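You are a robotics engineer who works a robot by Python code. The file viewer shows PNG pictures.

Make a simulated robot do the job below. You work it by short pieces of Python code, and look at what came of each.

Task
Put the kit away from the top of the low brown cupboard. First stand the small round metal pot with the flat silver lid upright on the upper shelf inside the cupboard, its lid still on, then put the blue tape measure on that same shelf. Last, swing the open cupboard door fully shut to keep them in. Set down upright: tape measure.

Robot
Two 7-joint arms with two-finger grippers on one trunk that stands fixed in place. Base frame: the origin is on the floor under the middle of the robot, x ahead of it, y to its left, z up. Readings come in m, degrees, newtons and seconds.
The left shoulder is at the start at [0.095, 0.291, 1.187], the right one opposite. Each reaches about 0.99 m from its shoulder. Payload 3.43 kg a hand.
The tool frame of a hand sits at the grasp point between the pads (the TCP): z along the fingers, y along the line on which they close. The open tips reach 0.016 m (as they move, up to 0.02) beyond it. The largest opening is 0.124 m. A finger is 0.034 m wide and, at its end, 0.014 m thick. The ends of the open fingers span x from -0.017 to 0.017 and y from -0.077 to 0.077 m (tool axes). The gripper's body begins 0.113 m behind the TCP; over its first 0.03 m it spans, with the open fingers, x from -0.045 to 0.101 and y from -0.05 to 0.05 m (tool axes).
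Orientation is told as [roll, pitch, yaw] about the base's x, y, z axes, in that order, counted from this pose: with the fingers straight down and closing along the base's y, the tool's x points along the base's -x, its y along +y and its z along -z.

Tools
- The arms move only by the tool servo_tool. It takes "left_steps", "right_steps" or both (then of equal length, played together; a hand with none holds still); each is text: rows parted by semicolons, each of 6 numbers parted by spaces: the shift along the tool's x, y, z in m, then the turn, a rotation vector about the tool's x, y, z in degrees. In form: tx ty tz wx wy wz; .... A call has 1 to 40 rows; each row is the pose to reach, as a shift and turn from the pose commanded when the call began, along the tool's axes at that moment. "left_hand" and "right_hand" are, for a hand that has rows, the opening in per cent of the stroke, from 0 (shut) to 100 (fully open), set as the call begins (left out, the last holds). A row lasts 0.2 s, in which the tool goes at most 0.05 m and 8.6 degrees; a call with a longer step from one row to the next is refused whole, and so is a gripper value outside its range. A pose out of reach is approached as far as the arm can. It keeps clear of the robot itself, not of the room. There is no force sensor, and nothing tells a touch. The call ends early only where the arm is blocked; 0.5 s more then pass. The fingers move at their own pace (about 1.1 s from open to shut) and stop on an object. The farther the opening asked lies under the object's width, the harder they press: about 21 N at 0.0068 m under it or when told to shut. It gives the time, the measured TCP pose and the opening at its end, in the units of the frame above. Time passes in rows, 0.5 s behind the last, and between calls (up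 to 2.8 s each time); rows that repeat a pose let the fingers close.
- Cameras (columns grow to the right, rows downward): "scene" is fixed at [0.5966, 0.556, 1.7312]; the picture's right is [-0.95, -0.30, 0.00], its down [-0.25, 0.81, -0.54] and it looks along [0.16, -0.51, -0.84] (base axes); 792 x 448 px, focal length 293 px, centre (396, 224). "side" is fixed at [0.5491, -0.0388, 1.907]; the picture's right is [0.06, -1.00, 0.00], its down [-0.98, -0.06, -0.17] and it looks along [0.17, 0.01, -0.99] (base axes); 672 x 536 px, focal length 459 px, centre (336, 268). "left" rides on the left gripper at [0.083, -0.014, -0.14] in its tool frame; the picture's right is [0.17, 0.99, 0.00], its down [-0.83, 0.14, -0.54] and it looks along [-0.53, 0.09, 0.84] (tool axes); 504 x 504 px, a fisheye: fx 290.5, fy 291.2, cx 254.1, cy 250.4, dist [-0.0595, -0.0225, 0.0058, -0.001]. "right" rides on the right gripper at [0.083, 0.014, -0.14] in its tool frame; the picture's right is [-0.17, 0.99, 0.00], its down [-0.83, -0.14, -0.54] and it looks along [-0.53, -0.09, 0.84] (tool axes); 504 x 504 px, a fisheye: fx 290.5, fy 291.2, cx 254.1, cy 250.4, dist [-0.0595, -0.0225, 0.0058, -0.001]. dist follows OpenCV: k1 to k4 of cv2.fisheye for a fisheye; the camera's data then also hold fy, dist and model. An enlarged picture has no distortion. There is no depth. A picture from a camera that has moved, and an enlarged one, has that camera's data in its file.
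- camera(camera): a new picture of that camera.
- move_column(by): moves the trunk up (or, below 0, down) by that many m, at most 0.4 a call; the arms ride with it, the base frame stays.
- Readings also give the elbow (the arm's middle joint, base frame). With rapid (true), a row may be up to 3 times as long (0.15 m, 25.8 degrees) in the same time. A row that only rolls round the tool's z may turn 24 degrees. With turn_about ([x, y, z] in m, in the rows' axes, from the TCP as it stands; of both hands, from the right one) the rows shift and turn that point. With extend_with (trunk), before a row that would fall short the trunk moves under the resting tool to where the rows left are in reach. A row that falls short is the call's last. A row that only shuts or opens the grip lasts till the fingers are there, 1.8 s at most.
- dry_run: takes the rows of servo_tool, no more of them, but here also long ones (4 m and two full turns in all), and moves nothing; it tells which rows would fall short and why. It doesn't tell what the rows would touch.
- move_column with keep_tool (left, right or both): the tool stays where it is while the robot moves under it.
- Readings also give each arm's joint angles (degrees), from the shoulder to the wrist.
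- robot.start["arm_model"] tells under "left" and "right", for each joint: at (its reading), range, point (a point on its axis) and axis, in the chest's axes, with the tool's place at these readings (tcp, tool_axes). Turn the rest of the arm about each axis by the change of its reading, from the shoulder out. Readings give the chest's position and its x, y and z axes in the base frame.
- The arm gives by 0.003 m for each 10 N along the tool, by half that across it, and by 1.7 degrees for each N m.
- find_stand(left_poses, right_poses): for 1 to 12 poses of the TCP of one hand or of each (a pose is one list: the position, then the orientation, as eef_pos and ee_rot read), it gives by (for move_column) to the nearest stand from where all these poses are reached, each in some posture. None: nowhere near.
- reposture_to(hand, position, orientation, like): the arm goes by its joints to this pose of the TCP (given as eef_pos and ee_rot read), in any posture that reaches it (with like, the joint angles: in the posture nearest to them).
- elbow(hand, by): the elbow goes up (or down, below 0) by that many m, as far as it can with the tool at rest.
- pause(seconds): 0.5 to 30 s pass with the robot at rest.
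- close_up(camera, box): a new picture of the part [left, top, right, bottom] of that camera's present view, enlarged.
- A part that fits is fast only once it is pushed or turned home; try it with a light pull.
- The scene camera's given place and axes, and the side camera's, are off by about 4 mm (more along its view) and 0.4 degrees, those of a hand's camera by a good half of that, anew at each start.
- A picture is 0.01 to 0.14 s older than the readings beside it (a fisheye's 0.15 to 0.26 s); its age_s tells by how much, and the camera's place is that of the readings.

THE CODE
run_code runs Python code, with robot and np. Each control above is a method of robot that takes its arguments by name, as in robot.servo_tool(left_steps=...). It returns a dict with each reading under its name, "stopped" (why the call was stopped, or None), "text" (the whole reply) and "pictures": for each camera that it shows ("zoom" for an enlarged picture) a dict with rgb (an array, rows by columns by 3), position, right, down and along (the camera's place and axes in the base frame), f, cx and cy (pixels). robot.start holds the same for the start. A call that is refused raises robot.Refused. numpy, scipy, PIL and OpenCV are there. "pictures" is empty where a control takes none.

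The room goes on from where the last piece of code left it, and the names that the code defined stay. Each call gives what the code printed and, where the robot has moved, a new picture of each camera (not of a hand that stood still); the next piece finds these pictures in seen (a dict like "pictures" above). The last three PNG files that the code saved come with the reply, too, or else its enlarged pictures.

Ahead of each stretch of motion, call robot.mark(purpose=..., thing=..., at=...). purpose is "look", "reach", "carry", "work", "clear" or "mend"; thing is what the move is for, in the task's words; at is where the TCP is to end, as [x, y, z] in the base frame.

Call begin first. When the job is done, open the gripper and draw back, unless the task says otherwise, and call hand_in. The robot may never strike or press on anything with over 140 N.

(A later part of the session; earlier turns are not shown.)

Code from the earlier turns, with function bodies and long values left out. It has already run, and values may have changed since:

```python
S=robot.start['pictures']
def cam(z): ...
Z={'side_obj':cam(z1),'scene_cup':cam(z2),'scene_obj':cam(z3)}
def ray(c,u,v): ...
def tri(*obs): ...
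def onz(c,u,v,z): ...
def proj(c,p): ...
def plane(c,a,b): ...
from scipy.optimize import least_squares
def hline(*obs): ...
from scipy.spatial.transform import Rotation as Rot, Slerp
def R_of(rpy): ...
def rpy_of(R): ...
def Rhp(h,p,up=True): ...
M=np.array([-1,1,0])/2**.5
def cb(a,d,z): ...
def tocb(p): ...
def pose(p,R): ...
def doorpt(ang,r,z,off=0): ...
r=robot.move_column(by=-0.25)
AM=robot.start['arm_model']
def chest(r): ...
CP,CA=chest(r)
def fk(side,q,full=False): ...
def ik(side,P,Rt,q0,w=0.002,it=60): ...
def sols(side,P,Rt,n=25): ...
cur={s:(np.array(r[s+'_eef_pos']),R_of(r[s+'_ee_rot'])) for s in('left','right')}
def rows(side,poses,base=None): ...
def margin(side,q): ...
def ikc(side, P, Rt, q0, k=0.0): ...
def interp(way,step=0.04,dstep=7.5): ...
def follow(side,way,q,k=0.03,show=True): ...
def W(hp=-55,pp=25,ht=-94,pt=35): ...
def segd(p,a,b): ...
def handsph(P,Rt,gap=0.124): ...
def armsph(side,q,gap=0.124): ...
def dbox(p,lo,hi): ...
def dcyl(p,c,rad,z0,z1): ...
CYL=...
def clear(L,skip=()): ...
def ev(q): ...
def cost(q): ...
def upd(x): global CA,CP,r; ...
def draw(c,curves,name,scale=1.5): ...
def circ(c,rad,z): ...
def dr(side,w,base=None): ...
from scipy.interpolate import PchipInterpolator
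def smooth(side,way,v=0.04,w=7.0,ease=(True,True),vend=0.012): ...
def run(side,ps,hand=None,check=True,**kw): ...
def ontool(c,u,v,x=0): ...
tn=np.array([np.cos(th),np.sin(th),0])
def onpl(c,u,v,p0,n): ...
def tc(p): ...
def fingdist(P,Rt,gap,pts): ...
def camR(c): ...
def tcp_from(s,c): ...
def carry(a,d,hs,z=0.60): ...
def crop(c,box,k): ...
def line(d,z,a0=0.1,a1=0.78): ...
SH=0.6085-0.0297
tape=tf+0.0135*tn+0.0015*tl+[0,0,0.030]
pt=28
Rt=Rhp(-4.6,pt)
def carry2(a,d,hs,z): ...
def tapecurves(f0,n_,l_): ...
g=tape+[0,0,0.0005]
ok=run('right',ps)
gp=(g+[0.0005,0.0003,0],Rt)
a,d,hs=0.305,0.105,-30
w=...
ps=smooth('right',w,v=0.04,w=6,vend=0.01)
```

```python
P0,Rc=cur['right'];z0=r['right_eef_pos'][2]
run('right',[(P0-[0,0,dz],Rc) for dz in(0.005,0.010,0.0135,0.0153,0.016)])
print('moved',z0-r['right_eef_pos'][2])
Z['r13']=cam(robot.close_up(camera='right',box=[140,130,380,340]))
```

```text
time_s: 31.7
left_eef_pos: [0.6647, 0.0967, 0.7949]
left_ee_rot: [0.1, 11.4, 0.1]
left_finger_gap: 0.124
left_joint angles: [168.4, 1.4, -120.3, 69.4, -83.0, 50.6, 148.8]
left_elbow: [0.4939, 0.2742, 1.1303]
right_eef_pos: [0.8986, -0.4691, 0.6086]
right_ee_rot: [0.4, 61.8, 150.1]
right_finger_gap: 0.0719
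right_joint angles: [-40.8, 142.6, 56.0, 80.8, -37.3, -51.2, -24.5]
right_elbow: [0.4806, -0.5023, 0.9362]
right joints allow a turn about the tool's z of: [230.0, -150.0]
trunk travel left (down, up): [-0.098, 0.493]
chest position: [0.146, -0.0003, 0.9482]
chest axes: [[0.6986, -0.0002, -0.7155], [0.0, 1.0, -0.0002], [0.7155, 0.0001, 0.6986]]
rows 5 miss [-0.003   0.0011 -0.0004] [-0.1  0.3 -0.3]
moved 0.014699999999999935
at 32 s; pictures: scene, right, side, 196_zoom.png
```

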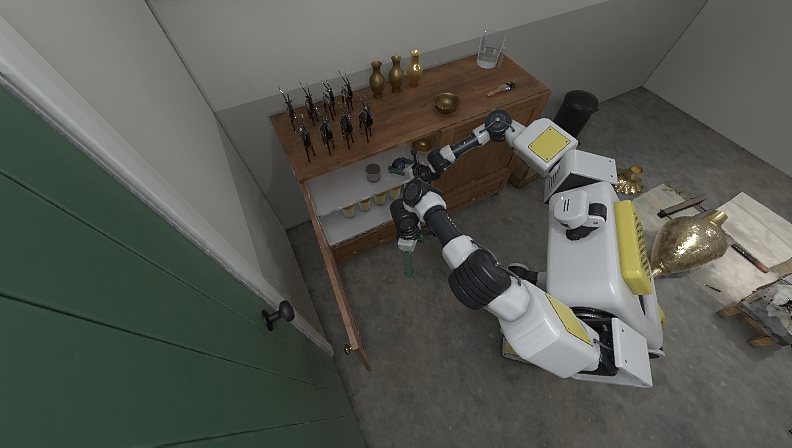

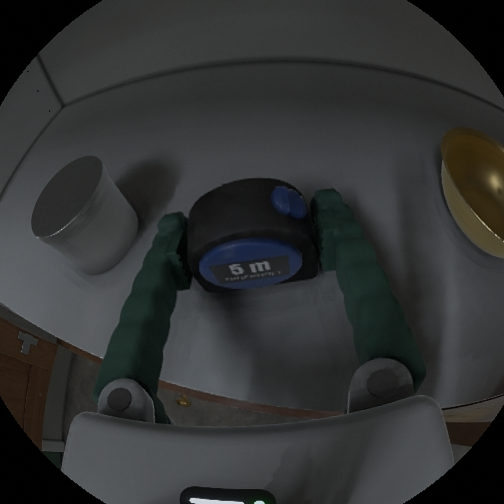

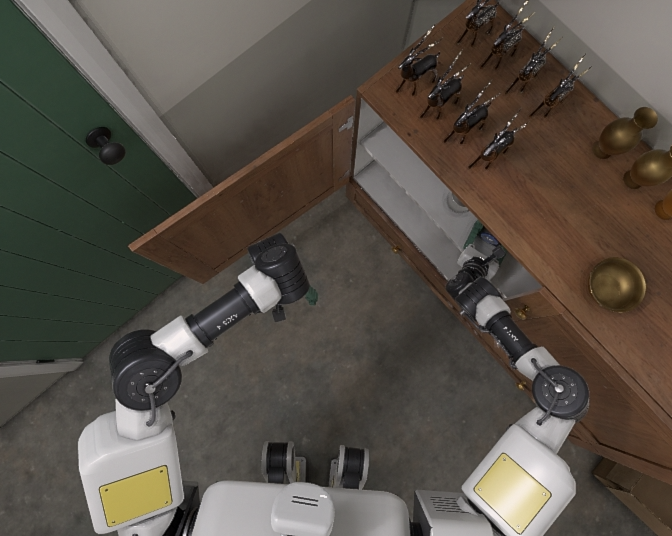

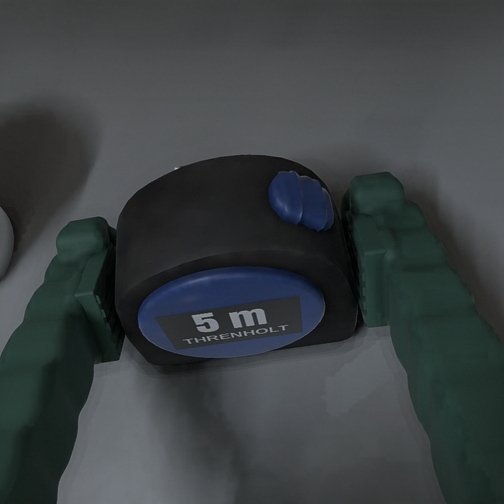

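```python
CYL['tape1']=([0.906,-0.455],0.021,SH,SH+0.07);CYL['tape2']=([0.889,-0.485],0.021,SH,SH+0.07)
print('black knob',tri((S['side'],111,153),(S['scene'],285,311)))
print('knob rose',tri((S['side'],98,139),(S['scene'],267,320)))
print('frame foot',onz(S['scene'],333,353,0),onz(S['scene'],287,229,0),onz(S['scene'],365,447,0))
print('frame', onz(S['side'],411,0,0.9))
print('door knob',onz(Z['scene_door'],389,376,0.7255))
rgL=np.array(AM['left']['range'])
def posik(side,P,q0):
    rg=np.array(AM[side]['range'])
    s=least_squares(lambda q:np.r_[1000*(fk(side,q)[0]-P),0.01*(q-q0)],np.clip(q0,rg[:,0]+2.1,rg[:,1]-2.1),bounds=(rg[:,0]+2,rg[:,1]-2),max_nfev=40)
    return s.x,np.linalg.norm(s.fun[:3])/1000
for rr in(0.25,0.32,0.4,0.48,0.56):
    P=doorpt(225,rr,0.82,0.03)
    for q0 in([160,-10,-100,60,-20,20,140],[130,-15,-90,60,0,0,100]):
        q,e=posik('left',P,np.array(q0,float));z=fk('left',q)[1][:,2]
        print(rr,P.round(2),q.round(0),round(e,3),'head %.0f pitch %.0f'%(np.degrees(np.arctan2(z[1],z[0])),np.degrees(np.arcsin(-z[2]))))
```

```text
black knob (array([0.9084, 0.4438, 1.024 ]), [0.0028, 0.0028])
knob rose (array([0.9379, 0.4754, 1.0237]), [0.0036, 0.0036])
frame foot [1.0041 0.4079 0.    ] [ 1.6327 -0.2289  0.    ] [0.6923 0.7408 0.    ]
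frame [ 1.3997 -0.1694  0.9   ]
door knob [0.796  0.448  0.7255]
0.25 [ 0.97 -0.21  0.82] [ 136.  -10. -101.   37.   -8.   -0.  140.] 0.0 head -45 pitch 15
0.25 [ 0.97 -0.21  0.82] [128.  -8. -91.  41.  -1.  -7. 100.] 0.0 head -42 pitch 6
0.32 [ 0.92 -0.26  0.82] [ 141.  -13. -105.   39.  -14.    5.  140.] 0.0 head -52 pitch 21
0.32 [ 0.92 -0.26  0.82] [128.  -8. -91.  47.  -1.  -5. 100.] 0.0 head -50 pitch 6
0.4 [ 0.86 -0.31  0.82] [ 143.  -17. -107.   41.  -16.    7.  140.] 0.0 head -58 pitch 24
0.4 [ 0.86 -0.31  0.82] [128. -11. -91.  50.  -1.  -4. 100.] 0.0 head -57 pitch 6
0.48 [ 0.8  -0.37  0.82] [ 142.  -21. -105.   43.  -14.    6.  140.] 0.0 head -64 pitch 22
0.48 [ 0.8  -0.37  0.82] [127. -15. -92.  50.  -1.  -4. 100.] 0.0 head -62 pitch 6
0.56 [ 0.75 -0.42  0.82] [125. -21. -90.  50.  -0.  -5. 139.] 0.001 head -66 pitch 5
0.56 [ 0.75 -0.42  0.82] [125. -21. -90.  50.  -0.  -5. 100.] 0.001 head -66 pitch 5
at 32 s; pictures: none, as the robot has not moved
```

```python
H=cb(0.798,-0.0125,0);DT=0.857
def handpts(gap=0.0):
    L=[]
    for z in np.linspace(-0.11,0.018,33):
        outer=np.interp(z,[-0.11,-0.05,-0.015,0.018],[0.056,0.0635,0.067,0.066])+(gap-0.0886)/2*(1+min(z,0)/0.11)
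        hw=0.017 if z>0.004 else 0.012
        for s in(-1,1):L+=[[hw*s,0,z],[hw*s,outer-0.006,z],[hw*s,-outer+0.006,z],[0,s*outer,z]]
    for z in(-0.113,-0.143,-0.17):
        for x in(-0.045,0.03):
            for y in(-0.05,0,0.05):L.append([x,y,z])
        for y in(-0.035,0.01):L.append([0.105,y,z])
    return np.array(L)
HP=handpts()
def doorpose(ang,rr,z,Rt):
    a=np.radians(ang);n=np.array([np.sin(a),-np.cos(a),0]);q=HP@Rt.T
    m=q[:,2]+z<DT;i=np.argmin(np.where(m,q@n,9));off=-(q[i]@n)
    return doorpt(ang,rr,z,off),off,HP[i]
qL=np.array(r['left_joint angles'])
cur['left']=(np.array(r['left_eef_pos']),R_of(r['left_ee_rot']))
def arc(keys,n=None):
    K=np.array(keys,float);f=PchipInterpolator(K[:,0],K[:,1:]);out=[]
    for ang in (K[:,0] if n is None else n):
        rr,z,h,p=f(ang);Rt=Rhp(h,p,False);out.append((doorpose(ang,rr,z,Rt)[0],Rt))
    return out
keys=[(130,0.47,0.825,8,58),(150,0.47,0.825,-8,62),(170,0.47,0.82,-35,60),(190,0.47,0.815,-52,48),(210,0.47,0.81,-60,32),(225,0.46,0.81,-61,20)]
w=arc(keys)
for k,(P,Rt) in zip(keys,w):print(k[0],P.round(3),doorpose(k[0],k[1],k[2],Rt)[1:])
R1=w[0][1];hook=doorpt(130,0.47,0.825,doorpose(130,0.47,0.825,R1)[1]+0.015)
app=[(doorpt(130,0.48,0.895,-0.10),Rhp(6,66,False)),(doorpt(130,0.47,0.895,0.02),R1),(hook,R1)]
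print(dr('left',app+w))
qs=follow('left',[cur['left']]+app+w,qL)
```

```text
130 [0.899 0.35  0.825] (np.float64(0.04388711503439366), array([ 0.012     , -0.03091455, -0.042     ]))
150 [0.78  0.231 0.825] (np.float64(0.04001898329514997), array([ 0.012     , -0.03091455, -0.042     ]))
170 [0.708 0.067 0.82 ] (np.float64(0.02458095650381822), array([ 0.        , -0.03691455, -0.042     ]))
190 [ 0.699 -0.091  0.815] (np.float64(0.02915991907482283), array([-0.017 , -0.0157,  0.018 ]))
210 [ 0.748 -0.253  0.81 ] (np.float64(0.024273493222780152), array([-0.017,  0.   ,  0.018]))
225 [ 0.823 -0.345  0.81 ] (np.float64(0.026175840559350922), array([-0.017 ,  0.0157,  0.018 ]))
left hand would fall short: row 1, 2, 9 (row 1: joint 1, 5 at its end (1 is at the shoulder); short by 0.18 m and 28.0 degrees; no clear posture reaches the last pose fro
    1 [ 170.   28. -103.   83.  -84.    9.  149.] err 0.012 marg 0 [0.46 0.45 1.13]
    2 [ 167.   27. -108.   64.  -76.    4.  135.] err 0.000 marg 3 [0.47 0.44 1.11]
    3 [ 159.   28. -108.   61.  -70.    0.  131.] err 0.000 marg 11 [0.49 0.45 1.07]
    4 [ 159.   29. -106.   65.  -71.   -1.  134.] err 0.000 marg 11 [0.48 0.45 1.07]
    5 [ 163.   33. -100.   94.  -76.    0.  144.] err 0.000 marg 7 [0.47 0.47 1.08]
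    6 [159.  25. -92. 104. -71.   1. 138.] err 0.000 marg 11 [0.49 0.42 1.08]
    7 [152.  14. -89. 100. -57.  -8. 126.] err 0.000 marg 18 [0.53 0.35 1.04]
    8 [144.  -1. -93.  79. -34. -11. 107.] err 0.000 marg 22 [0.54 0.25 0.99]
    9 [137. -17. -96.  46. -16.  -0.  95.] err 0.000 marg 6 [0.52 0.15 0.94]
at 32 s; pictures: scene, side
```

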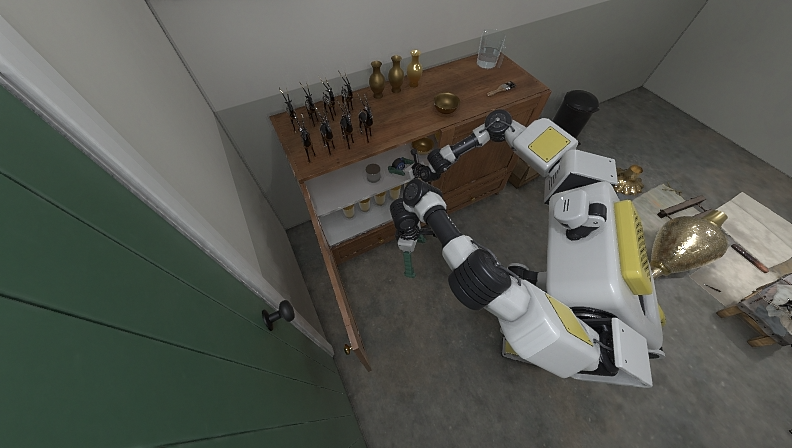

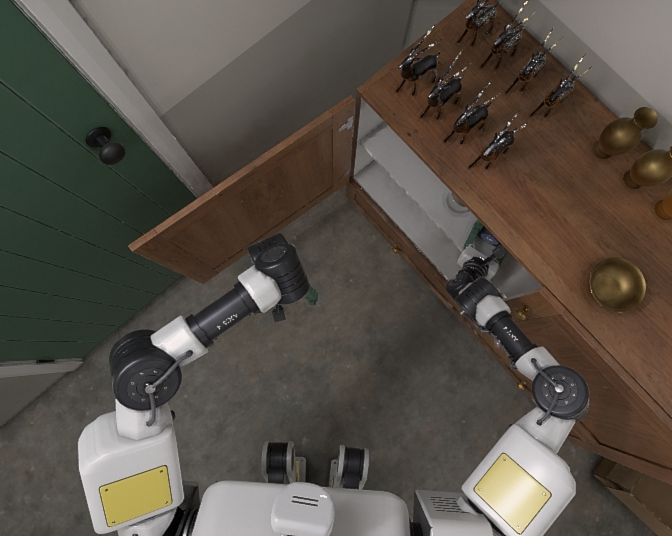

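```python
def dr2(lw,rw):
    n=max(len(lw),len(rw));lw=lw+[lw[-1]]*(n-len(lw));rw=rw+[rw[-1]]*(n-len(rw))
    return robot.dry_run(left_steps=rows('left',lw),right_steps=rows('right',rw))['text']
P0,Rc=cur['right'];hv=np.array([np.cos(np.radians(-30)),np.sin(np.radians(-30)),0])
for end,h,p in [([0.70,-0.50,0.98],-5,20),([0.68,-0.53,1.0],-12,22),([0.66,-0.50,0.97],-5,12)]:
    rw=[(P0-0.065*hv+[0,0,0.015],Rc),(cb(0.27,-0.06,0.68),Rhp(-20,26)),(cb(0.30,-0.105,0.83),Rhp(-9,23)),(np.array([0.735,-0.385,0.935]),Rhp(-6,21)),(np.array(end),Rhp(h,p))]
    print(end,dr('right',rw))
rw[-1]=(np.array([0.70,-0.50,0.98]),Rhp(-5,20))
for p1,h1 in [(58,8),(50,10),(45,15)]:
    R1=Rhp(h1,p1,False)
    app=[(np.array([0.745,0.15,0.84]),Rhp(h1/3,p1+18,False)),(doorpt(130,0.48,0.895,-0.09),Rhp(h1,p1,False)),(doorpt(130,0.47,0.895,0.03),R1),(doorpt(130,0.47,0.825,0.06),R1),(w[0][0],R1)]
    print(p1,h1,dr2(app+w[1:],rw))
```

```text
[0.7, -0.5, 0.98] every row is in reach
[0.68, -0.53, 1.0] every row is in reach
[0.66, -0.5, 0.97] every row is in reach
58 8 left hand would fall short: row 10 (row 10: the arm would meet the robot's body; short by 0.039 m and 4.0 degrees; no clear posture reaches the last pose from here; with extend_with the robot looks for a place from which the rows are in reach)
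50 10 left hand would fall short: row 10 (row 10: the arm would meet the robot's body; short by 0.041 m and 4.0 degrees; no clear posture reaches the last pose from here; with extend_with the robot looks for a place from which the rows are in reach)
45 15 left hand would fall short: row 10 (row 10: the arm would meet the robot's body; short by 0.042 m and 4.0 degrees; no clear posture reaches the last pose from here; with extend_with the robot looks for a place from which the rows are in reach)
at 32 s; pictures: scene, side
```

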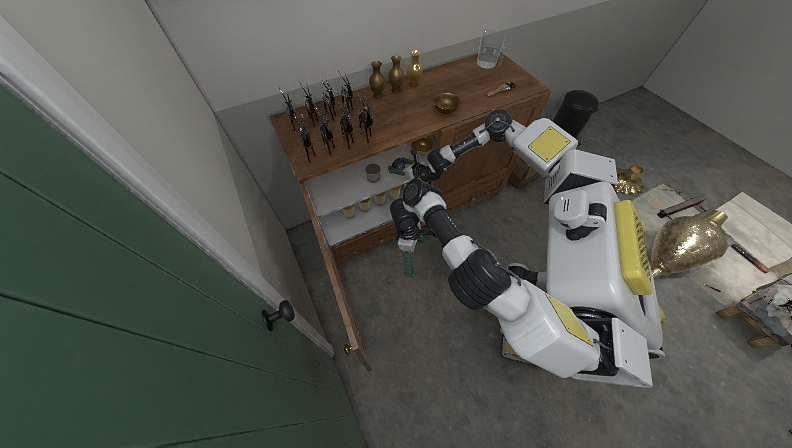

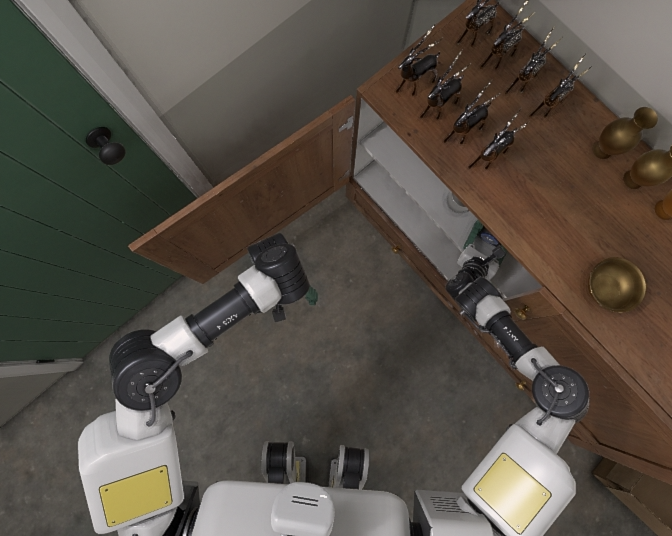

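```python
rw[-1]=(np.array([0.68,-0.51,0.985]),Rhp(-7,18))
for r0,r1,he,pe in [(0.43,0.40,-62,15),(0.42,0.38,-60,15),(0.42,0.40,-70,10),(0.40,0.35,-58,15),(0.42,0.42,-74,8)]:
    rs=np.linspace(r0,r1,6)
    keys=[(130,rs[0],0.825,6,52),(150,rs[1],0.825,-8,55),(170,rs[2],0.82,-32,52),(190,rs[3],0.815,-50,42),(210,rs[4],0.81,(he-50)/2-3,27),(225,rs[5],0.81,he,pe)]
    w=arc(keys);R1=w[0][1]
    app=[(np.array([0.76,0.14,0.84]),Rhp(2,68,False)),(doorpt(130,r0+0.01,0.895,-0.08),R1),(doorpt(130,r0,0.895,0.04),R1),(doorpt(130,r0,0.825,0.065),R1)]
    over=(w[-1][0]-0.012*M,w[-1][1])
    print(r0,r1,he,pe,dr2(app+w+[over],rw)[:200])
```

```text
0.43 0.4 -62 15 left hand would fall short: row 10, 11 (row 10: the arm would meet the robot's body; short by 0.012 m and 1.0 degrees; no clear posture reaches the last pose from here; with extend_with the robot look
0.42 0.38 -60 15 left hand would fall short: row 11 (row 11: the arm would meet the robot's body; short by 0.011 m and 0.0 degrees; no clear posture reaches the last pose from here; with extend_with the robot looks fo
0.42 0.4 -70 10 left hand would fall short: row 10, 11 (row 10: the arm would meet the robot's body; short by 0.011 m and 2.0 degrees; no clear posture reaches the last pose from here; with extend_with the robot look
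0.4 0.35 -58 15 left hand would fall short: row 10, 11 (row 10: the arm would meet the robot's body; short by 0.006 m and 1.0 degrees; no clear posture reaches the last pose from here; with extend_with the robot look
0.42 0.42 -74 8 left hand would fall short: row 10, 11 (row 10: the arm would meet the robot's body; short by 0.019 m and 4.0 degrees; no clear posture reaches the last pose from here; with extend_with the robot look
at 32 s; pictures: scene, side
```

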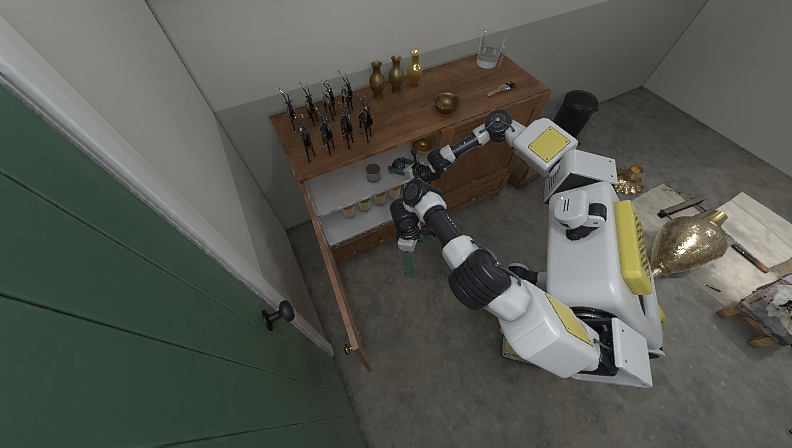

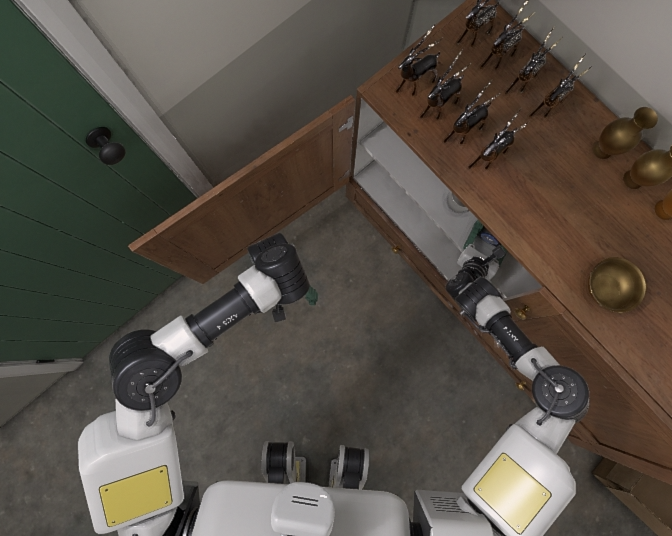

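```python
def plan(r0,r1,he,pe,ze=0.81):
    rs=np.interp([130,150,170,190,210,225],[130,225],[r0,r1])
    return [(130,rs[0],0.825,6,52),(150,rs[1],0.825,-8,55),(170,rs[2],0.822,-28,52),(190,rs[3],0.82,-44,42),(210,rs[4],(0.82+ze)/2,he+2,(42+pe)/2-3),(225,rs[5],ze,he,pe)]
import re
for r1,he,pe in [(0.38,-54,15),(0.38,-56,8),(0.35,-52,10),(0.35,-48,15),(0.32,-48,10),(0.32,-52,12),(0.28,-46,10),(0.35,-52,22)]:
    keys=plan(0.41,r1,he,pe);w=arc(keys);R1=w[0][1];r0=0.41
    app=[(np.array([0.76,0.14,0.84]),Rhp(2,68,False)),(doorpt(130,r0+0.01,0.895,-0.08),R1),(doorpt(130,r0,0.895,0.04),R1),(doorpt(130,r0,0.825,0.065),R1)]
    over=(w[-1][0]-0.015*M,w[-1][1])
    print(r1,he,pe,dr2(app+w+[over],rw)[:130])
```

```text
0.38 -54 15 left hand would fall short: row 10, 11 (row 10: the arm would meet the robot's body; short by 0.008 m and 1.0 degrees; no clear po
0.38 -56 8 left hand would fall short: row 11 (row 11: the arm would meet the robot's body; short by 0.014 m and 0.0 degrees; no clear postur
0.35 -52 10 left hand would fall short: row 11 (row 11: the arm would meet the robot's body; short by 0.014 m and 0.0 degrees; no clear postur
0.35 -48 15 left hand would fall short: row 10, 11 (row 10: the arm would meet the robot's body; short by 0.009 m and 1.0 degrees; no clear po
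0.32 -48 10 left hand would fall short: row 11 (row 11: the arm would meet the robot's body; short by 0.015 m and 0.0 degrees; no clear postur
0.32 -52 12 left hand would fall short: row 11 (row 11: the arm would meet the robot's body; short by 0.016 m and 0.0 degrees; no clear postur
0.28 -46 10 left hand would fall short: row 11 (row 11: the arm would meet the robot's body; short by 0.015 m and 0.0 degrees; no clear postur
0.35 -52 22 left hand would fall short: row 10, 11 (row 10: the arm would meet the robot's body; short by 0.017 m and 1.0 degrees; no clear po
at 32 s; pictures: scene, side
```

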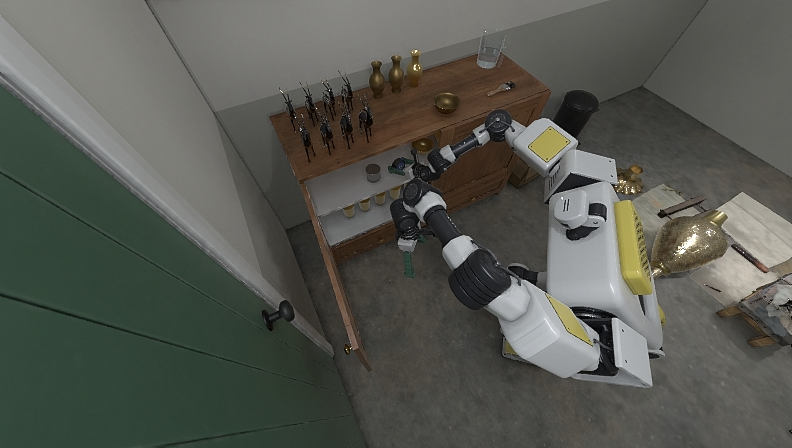

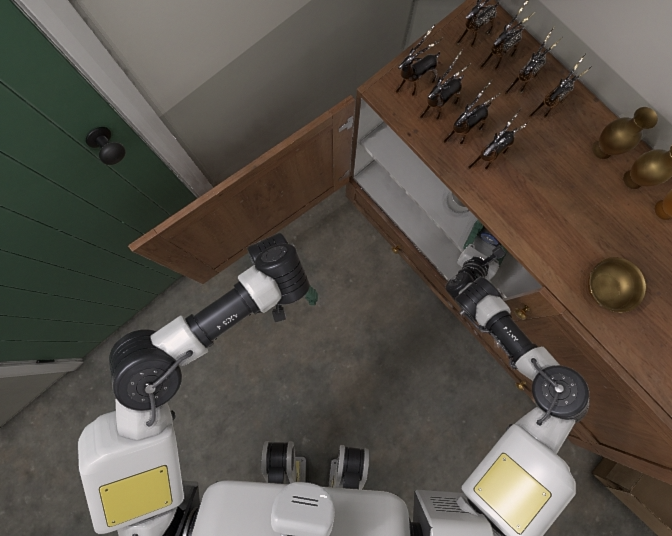

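```python
CP0,CA0=CP.copy(),CA.copy()
keys=plan(0.42,0.38,-57,10,0.815);w=arc(keys);r0=0.42
for dz in(0,-0.06,-0.09):
    CP=CP0+[-0.42*dz,0,dz];CA=Rot.from_euler('y',-43*dz,degrees=True).as_matrix()@CA0
    R1=Rhp(6,48,False)
    app=[(np.array([0.78,0.14,0.82]),Rhp(2,62,False)),(doorpt(130,r0+0.01,0.895,-0.08),R1),(doorpt(130,r0,0.895,0.04),R1),(doorpt(130,r0,0.825,0.065),R1)]
    print(dz);follow('left',[fk('left',qL)]+app+w+[(w[-1][0]-0.012*M,w[-1][1])],qL)
CP,CA=CP0,CA0
print(robot.find_stand(left_poses=[pose(*x) for x in app[1:]+w+[(w[-1][0]-0.015*M,w[-1][1])]])['text'])
```

```text
0
    1 [ 167.   17. -107.   90.  -75.    3.  164.] err 0.000 marg 3 [0.49 0.37 1.12]
    2 [ 167.   29. -102.   91.  -77.  -11.  157.] err 0.000 marg 3 [0.46 0.45 1.11]
    3 [ 161.   27. -100.   65.  -70.   -9.  133.] err 0.000 marg 9 [0.49 0.44 1.08]
    4 [ 154.   29. -101.   64.  -63.  -12.  130.] err 0.000 marg 16 [0.5  0.45 1.04]
    5 [ 153.   11. -123.   22.  -56.   20.  119.] err 0.000 marg 17 [0.53 0.34 1.03]
    6 [ 160.   29. -100.   88.  -70.   -7.  142.] err 0.000 marg 10 [0.48 0.45 1.07]
    7 [156.  23. -92.  97. -67.  -9. 137.] err 0.000 marg 14 [0.51 0.41 1.06]
    8 [151.  15. -92.  93. -52. -13. 124.] err 0.000 marg 19 [0.53 0.36 1.03]
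    9 [140.   5. -95.  76. -22. -13. 102.] err 0.000 marg 28 [0.55 0.29 0.96]
    10 [132. -11. -97.  46.  -3.   0.  92.] err 0.000 marg 12 [0.53 0.19 0.9 ]
    11 [132. -14. -97.  40.  -3.   3.  91.] err 0.000 marg 9 [0.52 0.17 0.9 ]
-0.06
    1 [170.  19. -97.  90. -84.   3. 163.] err 0.007 marg 0 [0.5  0.39 1.07]
    2 [170.  31. -92.  91. -84. -11. 154.] err 0.017 marg 0 [0.48 0.46 1.05]
    3 [167.  27. -95.  64. -78.  -9. 132.] err 0.000 marg 3 [0.5  0.44 1.04]
    4 [160.  30. -94.  66. -72. -13. 130.] err 0.000 marg 10 [0.51 0.45 1.  ]
    5 [ 159.   14. -107.   24.  -67.    8.  109.] err 0.000 marg 11 [0.54 0.36 1.  ]
    6 [165.  30. -93.  89. -79.  -4. 142.] err 0.000 marg 5 [0.5  0.45 1.03]
    7 [163.  23. -87.  98. -74.  -5. 140.] err 0.000 marg 7 [0.52 0.41 1.03]
    8 [155.  15. -83.  94. -62. -12. 127.] err 0.000 marg 15 [0.55 0.36 0.99]
    9 [145.   6. -87.  81. -31. -15. 104.] err 0.000 marg 25 [0.57 0.3  0.92]
    10 [138.  -7. -90.  57. -10.  -6.  91.] err 0.000 marg 16 [0.56 0.21 0.87]
    11 [138.  -9. -90.  52. -10.  -4.  91.] err 0.000 marg 14 [0.56 0.2  0.87]
-0.09
    1 [170.  22. -93.  92. -84.   2. 162.] err 0.036 marg 0 [0.51 0.41 1.03]
    2 [170.  33. -87.  92. -84. -12. 152.] err 0.043 marg 0 [0.49 0.48 1.02]
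    3 [170.  26. -91.  62. -82.  -9. 130.] err 0.026 marg 0 [0.51 0.43 1.02]
    4 [163.  30. -92.  67. -76. -13. 130.] err 0.000 marg 7 [0.52 0.46 0.98]
    5 [ 163.   15. -103.   24.  -71.    6.  107.] err 0.000 marg 7 [0.55 0.36 0.99]
    6 [169.  30. -91.  89. -83.  -2. 143.] err 0.000 marg 1 [0.5  0.45 1.01]
    7 [166.  23. -85.  98. -77.  -2. 141.] err 0.000 marg 4 [0.52 0.41 1.01]
    8 [158.  14. -79.  94. -67. -11. 128.] err 0.000 marg 12 [0.56 0.35 0.97]
    9 [147.   6. -82.  82. -36. -16. 105.] err 0.000 marg 23 [0.58 0.3  0.9 ]
    10 [141.  -6. -86.  60. -14.  -9.  91.] err 0.000 marg 17 [0.58 0.22 0.85]
    11 [141.  -8. -86.  56. -14.  -7.  90.] err 0.000 marg 15 [0.57 0.21 0.85]
by: None
at 32 s; pictures: scene, side
```

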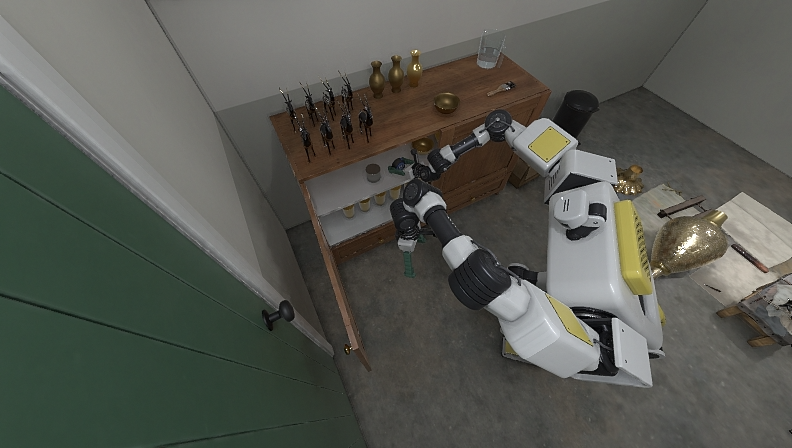

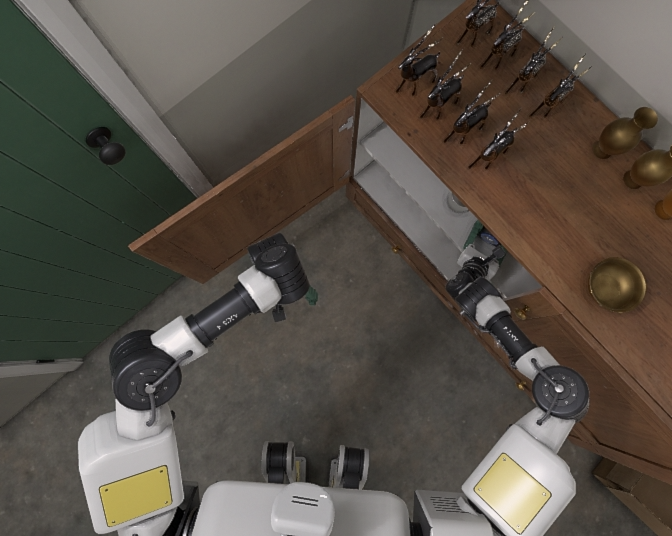

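```python
HP=np.array([x for x in HP if x[0]<0.1]+[[0.101,y,z] for y in(-0.035,0.01) for z in(-0.132,-0.165)])
R1=Rhp(4,54,False);off=doorpose(130,0.44,0.827,R1)[1];print(off)
lw=[(np.array([0.76,0.14,0.845]),Rhp(2,65,False)),(doorpt(130,0.445,0.905,-0.075),Rhp(4,54,False)),(doorpt(130,0.44,0.897,off+0.018),R1)]
P0,Rc=cur['right']
rw=[(P0-0.065*hv+[0,0,0.015],Rc),(cb(0.275,-0.065,0.68),Rhp(-20,26)),(cb(0.295,-0.11,0.84),Rhp(-9,21)),(np.array([0.725,-0.40,0.97]),Rhp(-6,16)),(np.array([0.69,-0.50,1.045]),Rhp(-6,12))]
rs=smooth('right',rw,v=0.045,vend=0.02);n=len(rs)
for v in np.arange(0.045,0.01,-0.001):
    ls=smooth('left',lw,v=v,vend=0.01)
    if len(ls)>=n:break
rs=rs+[rs[-1]]*(len(ls)-n);print(n,len(ls))
def doorclear(P,Rt,gap,ang=130):
    a=np.radians(ang);e=np.array([np.cos(a),np.sin(a),0]);nn=np.array([np.sin(a),-np.cos(a),0])
    pts=np.array([x for x in handpts(gap) if x[0]<0.1]+[[0.101,y,z] for y in(-0.035,0.01) for z in(-0.132,-0.165)])@Rt.T+P
    return round(min(dbox(np.array([(x-H)@e,(x-H)@nn,x[2]]),[0,-0.017,0.29],[0.65,0,DT]) for x in pts),3), round(float(np.linalg.norm(pts-[0.908,0.444,1.024],axis=1).min()-0.03),3)
print([doorclear(*x,0.124 if i<5 else 0.0) for i,x in enumerate(ls)][::2])
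print([(float(c[0]),c[1]) for c in [clear(handsph(*x,0.099)) for x in rs]])
d=robot.dry_run(left_steps=rows('left',ls),right_steps=rows('right',rs))['text'];print(d)
if 'every row' in d:
    robot.mark(purpose='clear',thing='blue tape measure',at=[float(x) for x in rs[-1][0]])
    upd(robot.servo_tool(right_steps='0 0 0 0 0 0',right_hand=80))
```

```text
0.04599740270795503
16 16
[(np.float64(0.202), 0.317), (np.float64(0.187), 0.313), (np.float64(0.147), 0.298), (np.float64(0.129), 0.253), (np.float64(0.08), 0.2), (np.float64(0.039), 0.137), (np.float64(0.021), 0.072), (np.float64(0.045), 0.035)]
[(0.005, 'tape2'), (0.026, 'shelf'), (0.04, 'shelf'), (0.053, 'rdoor'), (0.062, 'rdoor'), (0.076, 'rdoor'), (0.082, 'top'), (0.06, 'top'), (0.056, 'top'), (0.055, 'top'), (0.069, 'top'), (0.093, 'top'), (0.115, 'bowl'), (0.114, 'bowl'), (0.118, 'bowl'), (0.122, 'bowl')]
every row is in reach
time_s: 32.7
left_eef_pos: [0.6651, 0.0966, 0.7947]
left_ee_rot: [0.1, 11.4, 0.1]
left_finger_gap: 0.124
left_joint angles: [168.4, 1.4, -120.3, 69.4, -83.0, 50.6, 148.7]
left_elbow: [0.4939, 0.2742, 1.1303]
right_eef_pos: [0.899, -0.4686, 0.6074]
right_ee_rot: [0.4, 61.8, 150.1]
right_finger_gap: 0.0992
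right_joint angles: [-40.9, 142.7, 55.9, 80.7, -37.2, -51.3, -24.5]
right_elbow: [0.4814, -0.5006, 0.9362]
right joints allow a turn about the tool's z of: [230.0, -150.0]
trunk travel left (down, up): [-0.098, 0.493]
chest position: [0.1464, -0.0005, 0.948]
chest axes: [[0.6982, 0.0, -0.7159], [0.0, 1.0, 0.0], [0.7159, 0.0, 0.6982]]
at 33 s; pictures: scene, right, side
```

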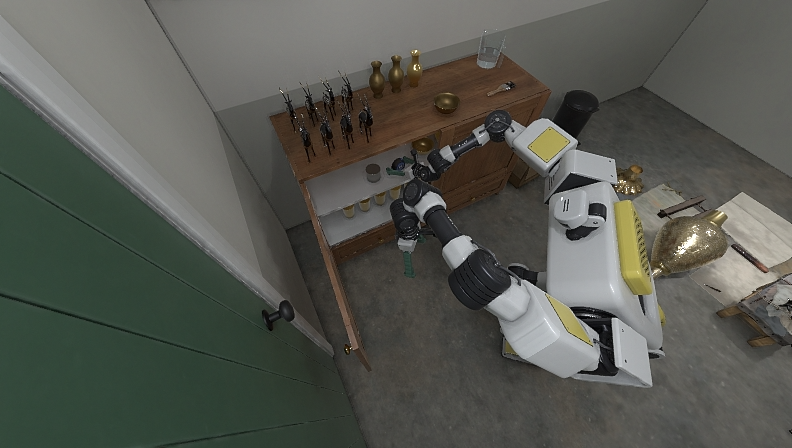

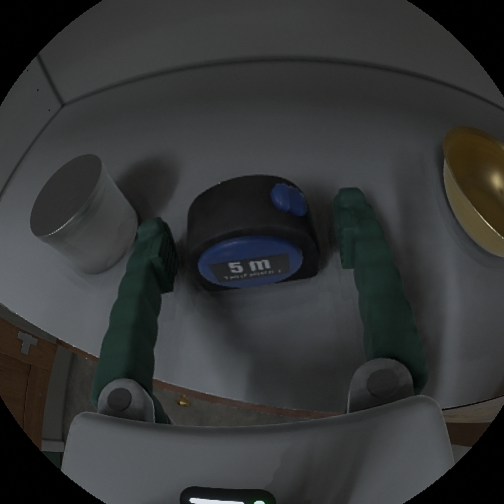

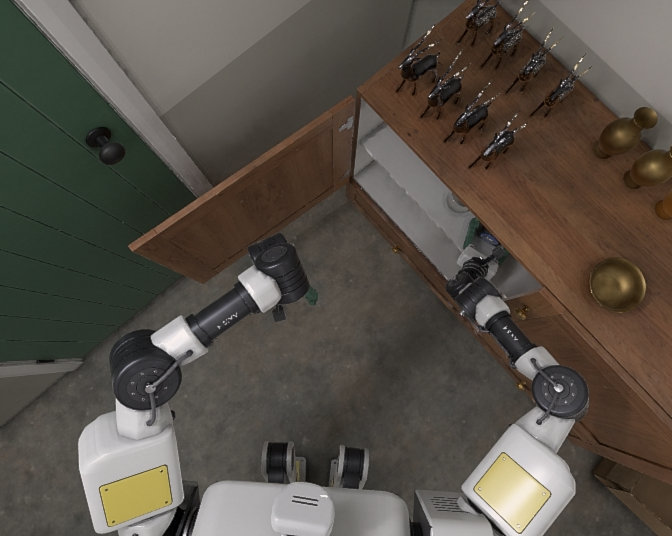

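```python
def run2(ls,rs,**kw):
    a=dict(left_steps=rows('left',ls),right_steps=rows('right',rs))
    d=robot.dry_run(**a)['text']
    if 'every row' not in d:print('NOT RUN',d);return False
    upd(robot.servo_tool(**a,**kw))
    for s,ps in(('left',ls),('right',rs)):
        print(s,'miss',(np.array(r[s+'_eef_pos'])-ps[-1][0]).round(4));cur[s]=ps[-1]
    return True
lw[1]=(doorpt(130,0.435,0.91,-0.075),R1);lw[2]=(doorpt(130,0.43,0.897,off+0.016),R1)
for v in np.arange(0.045,0.01,-0.001):
    ls=smooth('left',lw,v=v,vend=0.01)
    if len(ls)>=len(rs):break
rs=rs+[rs[-1]]*(len(ls)-len(rs))
robot.mark(purpose='reach',thing='open cupboard door',at=[float(x) for x in lw[-1][0]-[0,0,0.07]])
run2(ls,rs,left_hand=0)
Z['s14']=cam(robot.close_up(camera='scene',box=[345,140,440,195]))
```

```text
time_s: 36.4
left_eef_pos: [0.9377, 0.3319, 0.8974]
left_ee_rot: [-0.1, -35.6, 4.1]
left_finger_gap: 0.0
left_joint angles: [162.9, 21.4, -108.2, 49.2, -69.8, 5.6, 123.6]
left_elbow: [0.4943, 0.402, 1.0942]
right_eef_pos: [0.6878, -0.4985, 1.0434]
right_ee_rot: [-0.7, 77.5, 173.1]
right_finger_gap: 0.0992
right_joint angles: [15.8, 98.9, 70.1, 127.3, -65.1, -28.3, -46.1]
right_elbow: [0.2158, -0.6658, 1.0053]
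left joints allow a turn about the tool's z of: [300.0, -60.0]
right joints allow a turn about the tool's z of: [210.0, -120.0]
trunk travel left (down, up): [-0.098, 0.493]
chest position: [0.1464, -0.0003, 0.9482]
chest axes: [[0.6982, -0.0002, -0.7159], [0.0001, 1.0, -0.0002], [0.7159, 0.0001, 0.6982]]
left miss [-0.0005  0.0012  0.0004]
right miss [-0.0022  0.0015 -0.0016]
at 36 s; pictures: scene, right, left, side, 229_zoom.png
```

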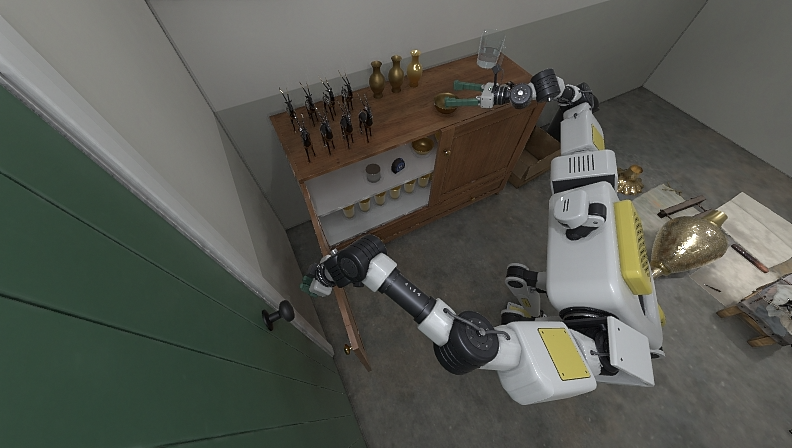

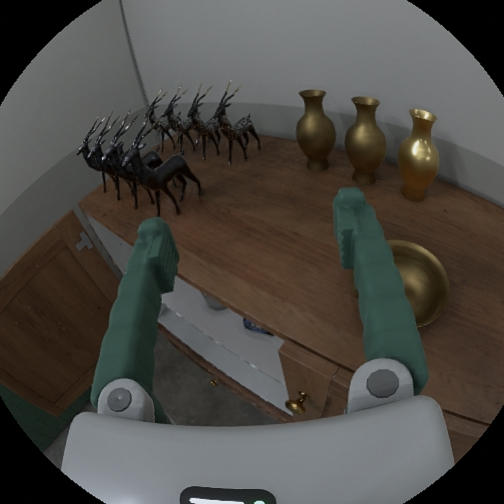

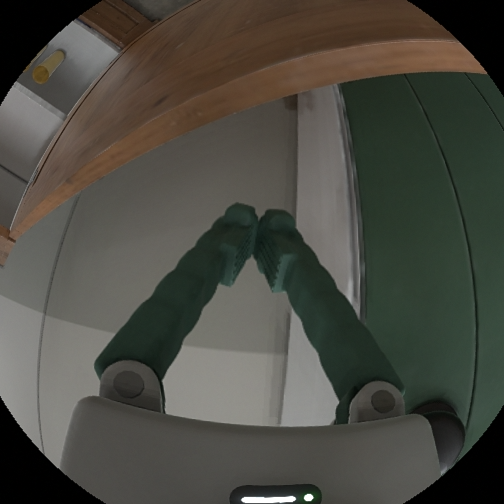

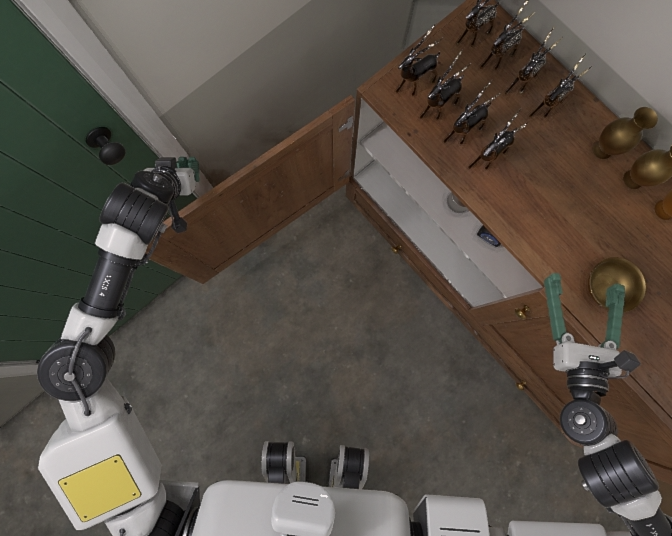

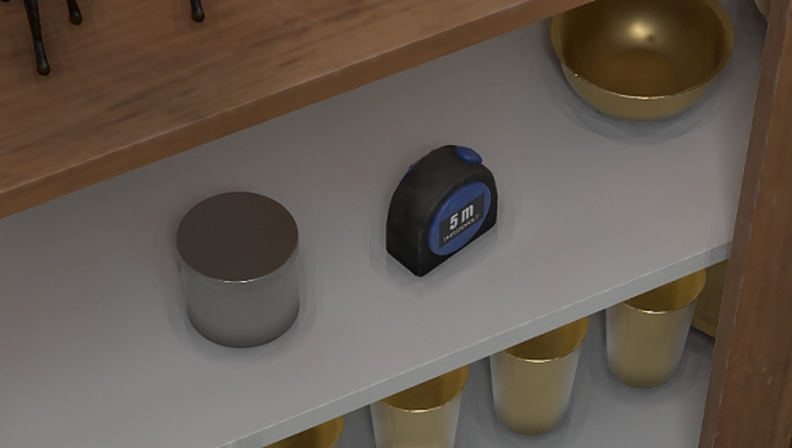

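```python
F=seen['left']
draw(F,[[doorpt(130,x,DT,o) for x in np.linspace(0,0.65,60)] for o in(0,-0.017)],'a.png',1.6)
print('outer top',hline((F,(160,143),(400,73)),(Z['side_door'],(53,410),(571,59)),(Z['scene_door'],(402,377),(294,39)),(Z['left_door'],(38,400),(438,238))))
a=np.radians(130);print(H@np.array([-np.sin(a),np.cos(a),0]))
```

```text
outer top (np.float64(129.85), array([-0.8722,  0.8571]), array([-0.003 , -0.0024,  0.0037,  0.0037,  0.001 , -0.0034,  0.0019,
       -0.0016]))
-0.8692636397695915
at 36 s; pictures: a.png
```

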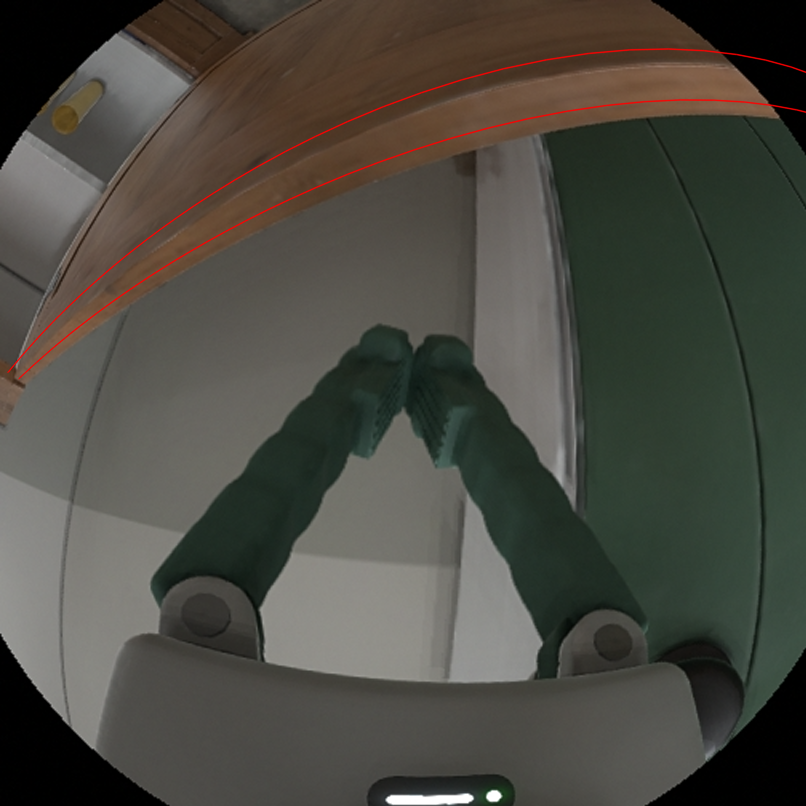

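```python
upd(robot.move_column(by=-0.066))
for s in('left','right'):cur[s]=(np.array(r[s+'_eef_pos']),R_of(r[s+'_ee_rot']))
```

```text
time_s: 37.7
left_eef_pos: [0.9376, 0.33, 0.8304]
left_ee_rot: [-0.1, -35.9, 4.1]
left_finger_gap: 0.0
left_joint angles: [153.6, 24.9, -75.5, 50.1, -83.6, -19.5, 115.5]
left_elbow: [0.5202, 0.4235, 0.9788]
right_eef_pos: [0.6891, -0.499, 0.9797]
right_ee_rot: [-0.8, 77.6, 172.8]
right_finger_gap: 0.0992
right_joint angles: [42.1, 99.5, 44.6, 129.9, -62.6, -27.2, -44.2]
right_elbow: [0.2078, -0.6677, 0.9519]
trunk travel left (down, up): [-0.032, 0.559]
chest position: [0.1615, 0.0, 0.8868]
chest axes: [[0.6745, -0.0001, -0.7383], [0.0, 1.0, -0.0001], [0.7383, 0.0, 0.6745]]
at 38 s; pictures: scene, right, left, side
```

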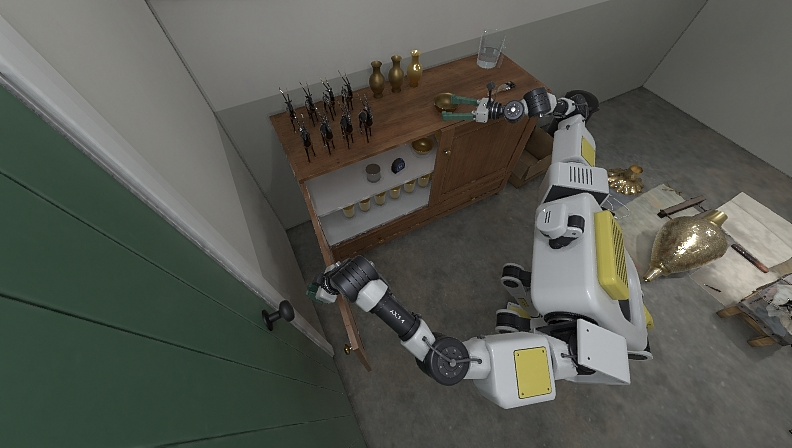

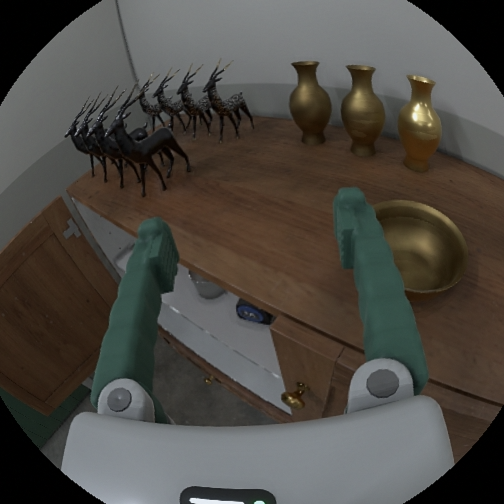

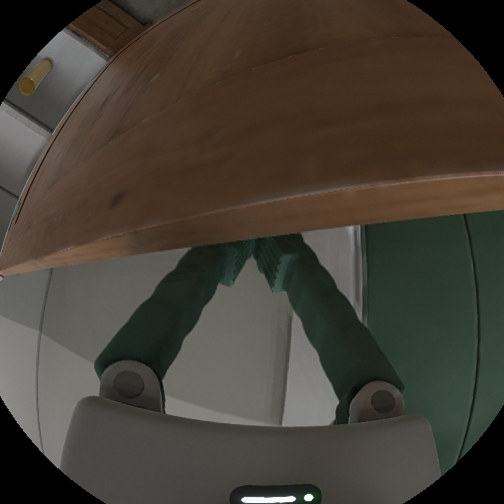

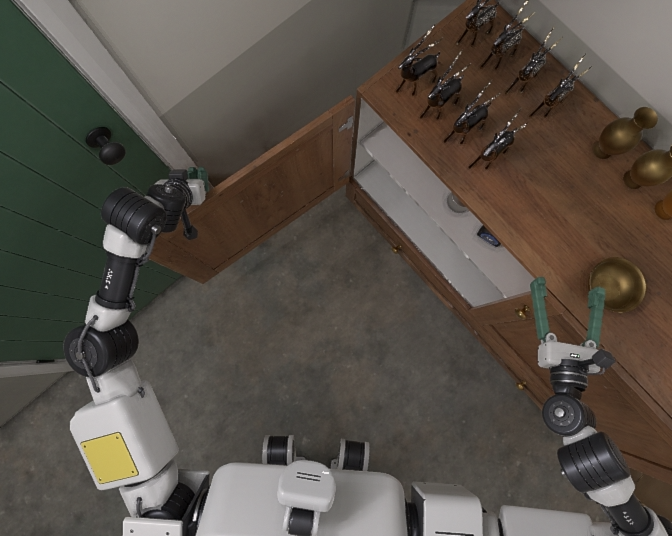

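```python
def sweep(keys,end=225):
    angs=np.r_[np.arange(130,end-0.01,5.0),end];w=arc(keys,angs)
    # smooth the offset along the arc
    K=np.array(keys,float);f=PchipInterpolator(K[:,0],K[:,1:])
    offs=np.array([doorpose(a,f(a)[0],f(a)[1],Rt)[1] for a,(P,Rt) in zip(angs,w)])
    from scipy.ndimage import gaussian_filter1d
    so=gaussian_filter1d(offs,1.2,mode='nearest');so[-1]=offs[-1]
    return [(doorpt(a,f(a)[0],f(a)[1],o),Rt) for a,o,(P,Rt) in zip(angs,so,w)],offs
for r1,he,pe in [(0.38,-57,10),(0.40,-60,10),(0.36,-55,10)]:
    rs_=np.linspace(0.43,r1,6)
    keys=[(130,rs_[0],0.829,4,54),(150,rs_[1],0.827,-9,56),(170,rs_[2],0.824,-28,55),(190,rs_[3],0.82,-43,43),(210,rs_[4],0.817,he+3,23),(225,rs_[5],0.815,he,pe)]
    w,offs=sweep(keys)
    print(r1,dr('left',w+[(w[-1][0]-k*M,w[-1][1]) for k in(0.004,0.008,0.012,0.016,0.02,0.03)]),len(w))
print(offs.round(3))
```

```text
0.38 left hand would fall short: row 25, 26 (row 25: the arm would meet the robot's body; short by 0.005 m and 0.0 degrees; no clear posture reaches the last pose from here; w 20
0.4 left hand would fall short: row 24, 25, 26 (row 24: the arm would meet the robot's body; short by 0.005 m and 0.0 degrees; no clear posture reaches the last pose from her 20
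0.36 left hand would fall short: row 26 (row 26: the arm would meet the robot's body; short by 0.013 m and 0.0 degrees; no clear posture reaches the last pose from here; with  20
[0.046 0.046 0.045 0.043 0.041 0.038 0.035 0.032 0.027 0.025 0.027 0.029
 0.029 0.029 0.028 0.027 0.025 0.023 0.023 0.023]
at 38 s; pictures: scene, side
```

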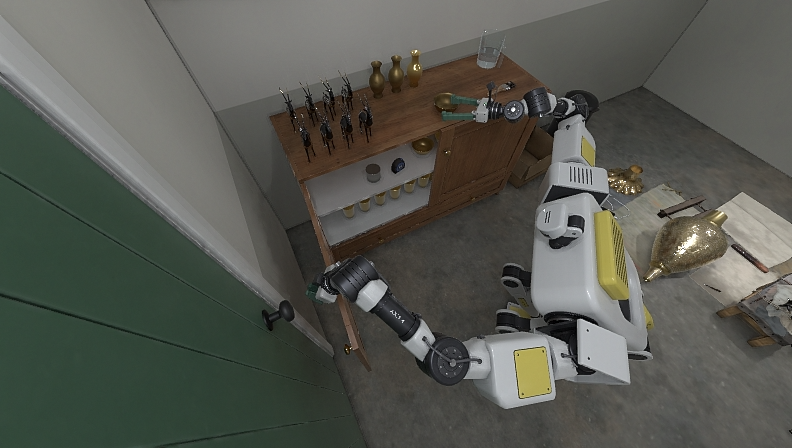

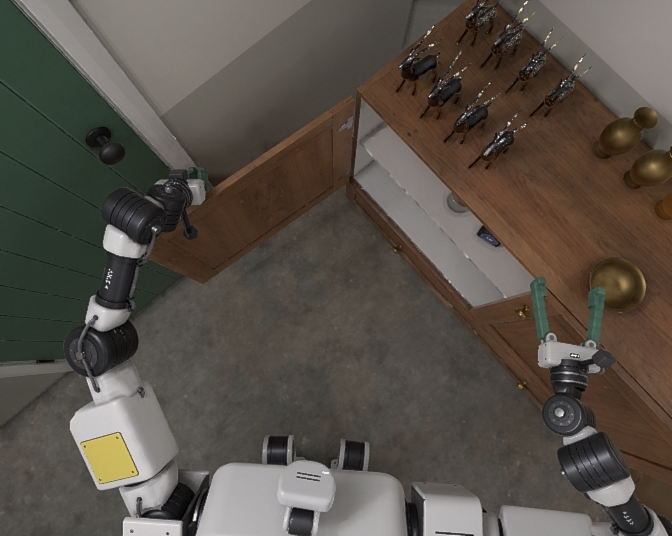

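```python
r1,he,pe=0.37,-56,10;rs_=np.linspace(0.43,r1,6)
keys=[(130,rs_[0],0.829,4,54),(150,rs_[1],0.827,-9,56),(170,rs_[2],0.824,-28,55),(190,rs_[3],0.82,-43,43),(210,rs_[4],0.817,he+3,23),(225,rs_[5],0.815,he,pe)]
w,offs=sweep(keys,223.5)
ps=smooth('left',w,v=0.027,w=5.5,vend=0.005)
ps=[(cur['left'][0]+(ps[0][0]-cur['left'][0])*0.5,ps[0][1])]+ps
print(len(ps),np.round(np.linalg.norm(np.diff([p for p,_ in ps],axis=0),axis=1),3))
robot.mark(purpose='work',thing='open cupboard door',at=[float(x) for x in arc(keys)[-1][0]])
run('left',ps)
```

```text
29 [0.007 0.024 0.027 0.027 0.027 0.027 0.027 0.027 0.027 0.027 0.027 0.027
 0.027 0.027 0.027 0.027 0.027 0.027 0.027 0.027 0.027 0.027 0.027 0.027
 0.026 0.02  0.014 0.007]
time_s: 44.0
left_eef_pos: [0.8803, -0.276, 0.814]
left_ee_rot: [-0.3, -78.6, -55.6]
left_finger_gap: 0.0
left_joint angles: [137.0, -5.4, -87.5, 57.3, -13.2, -6.9, 89.6]
left_elbow: [0.556, 0.2233, 0.8704]
right_eef_pos: [0.6891, -0.4994, 0.9789]
right_ee_rot: [-0.8, 77.4, 172.9]
right_finger_gap: 0.0992
right_joint angles: [44.3, 99.7, 41.4, 130.1, -61.6, -27.4, -44.2]
right_elbow: [0.2025, -0.6677, 0.9616]
left joints allow a turn about the tool's z of: [40.0, -80.0]
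trunk travel left (down, up): [-0.032, 0.559]
chest position: [0.1629, -0.0005, 0.8897]
chest axes: [[0.6745, -0.0001, -0.7382], [0.0, 1.0, -0.0001], [0.7382, 0.0, 0.6745]]
rows 29 miss [-0.0014  0.0013 -0.0012] [ 0.1  0.1 -0. ]
at 44 s; pictures: scene, left, side
```

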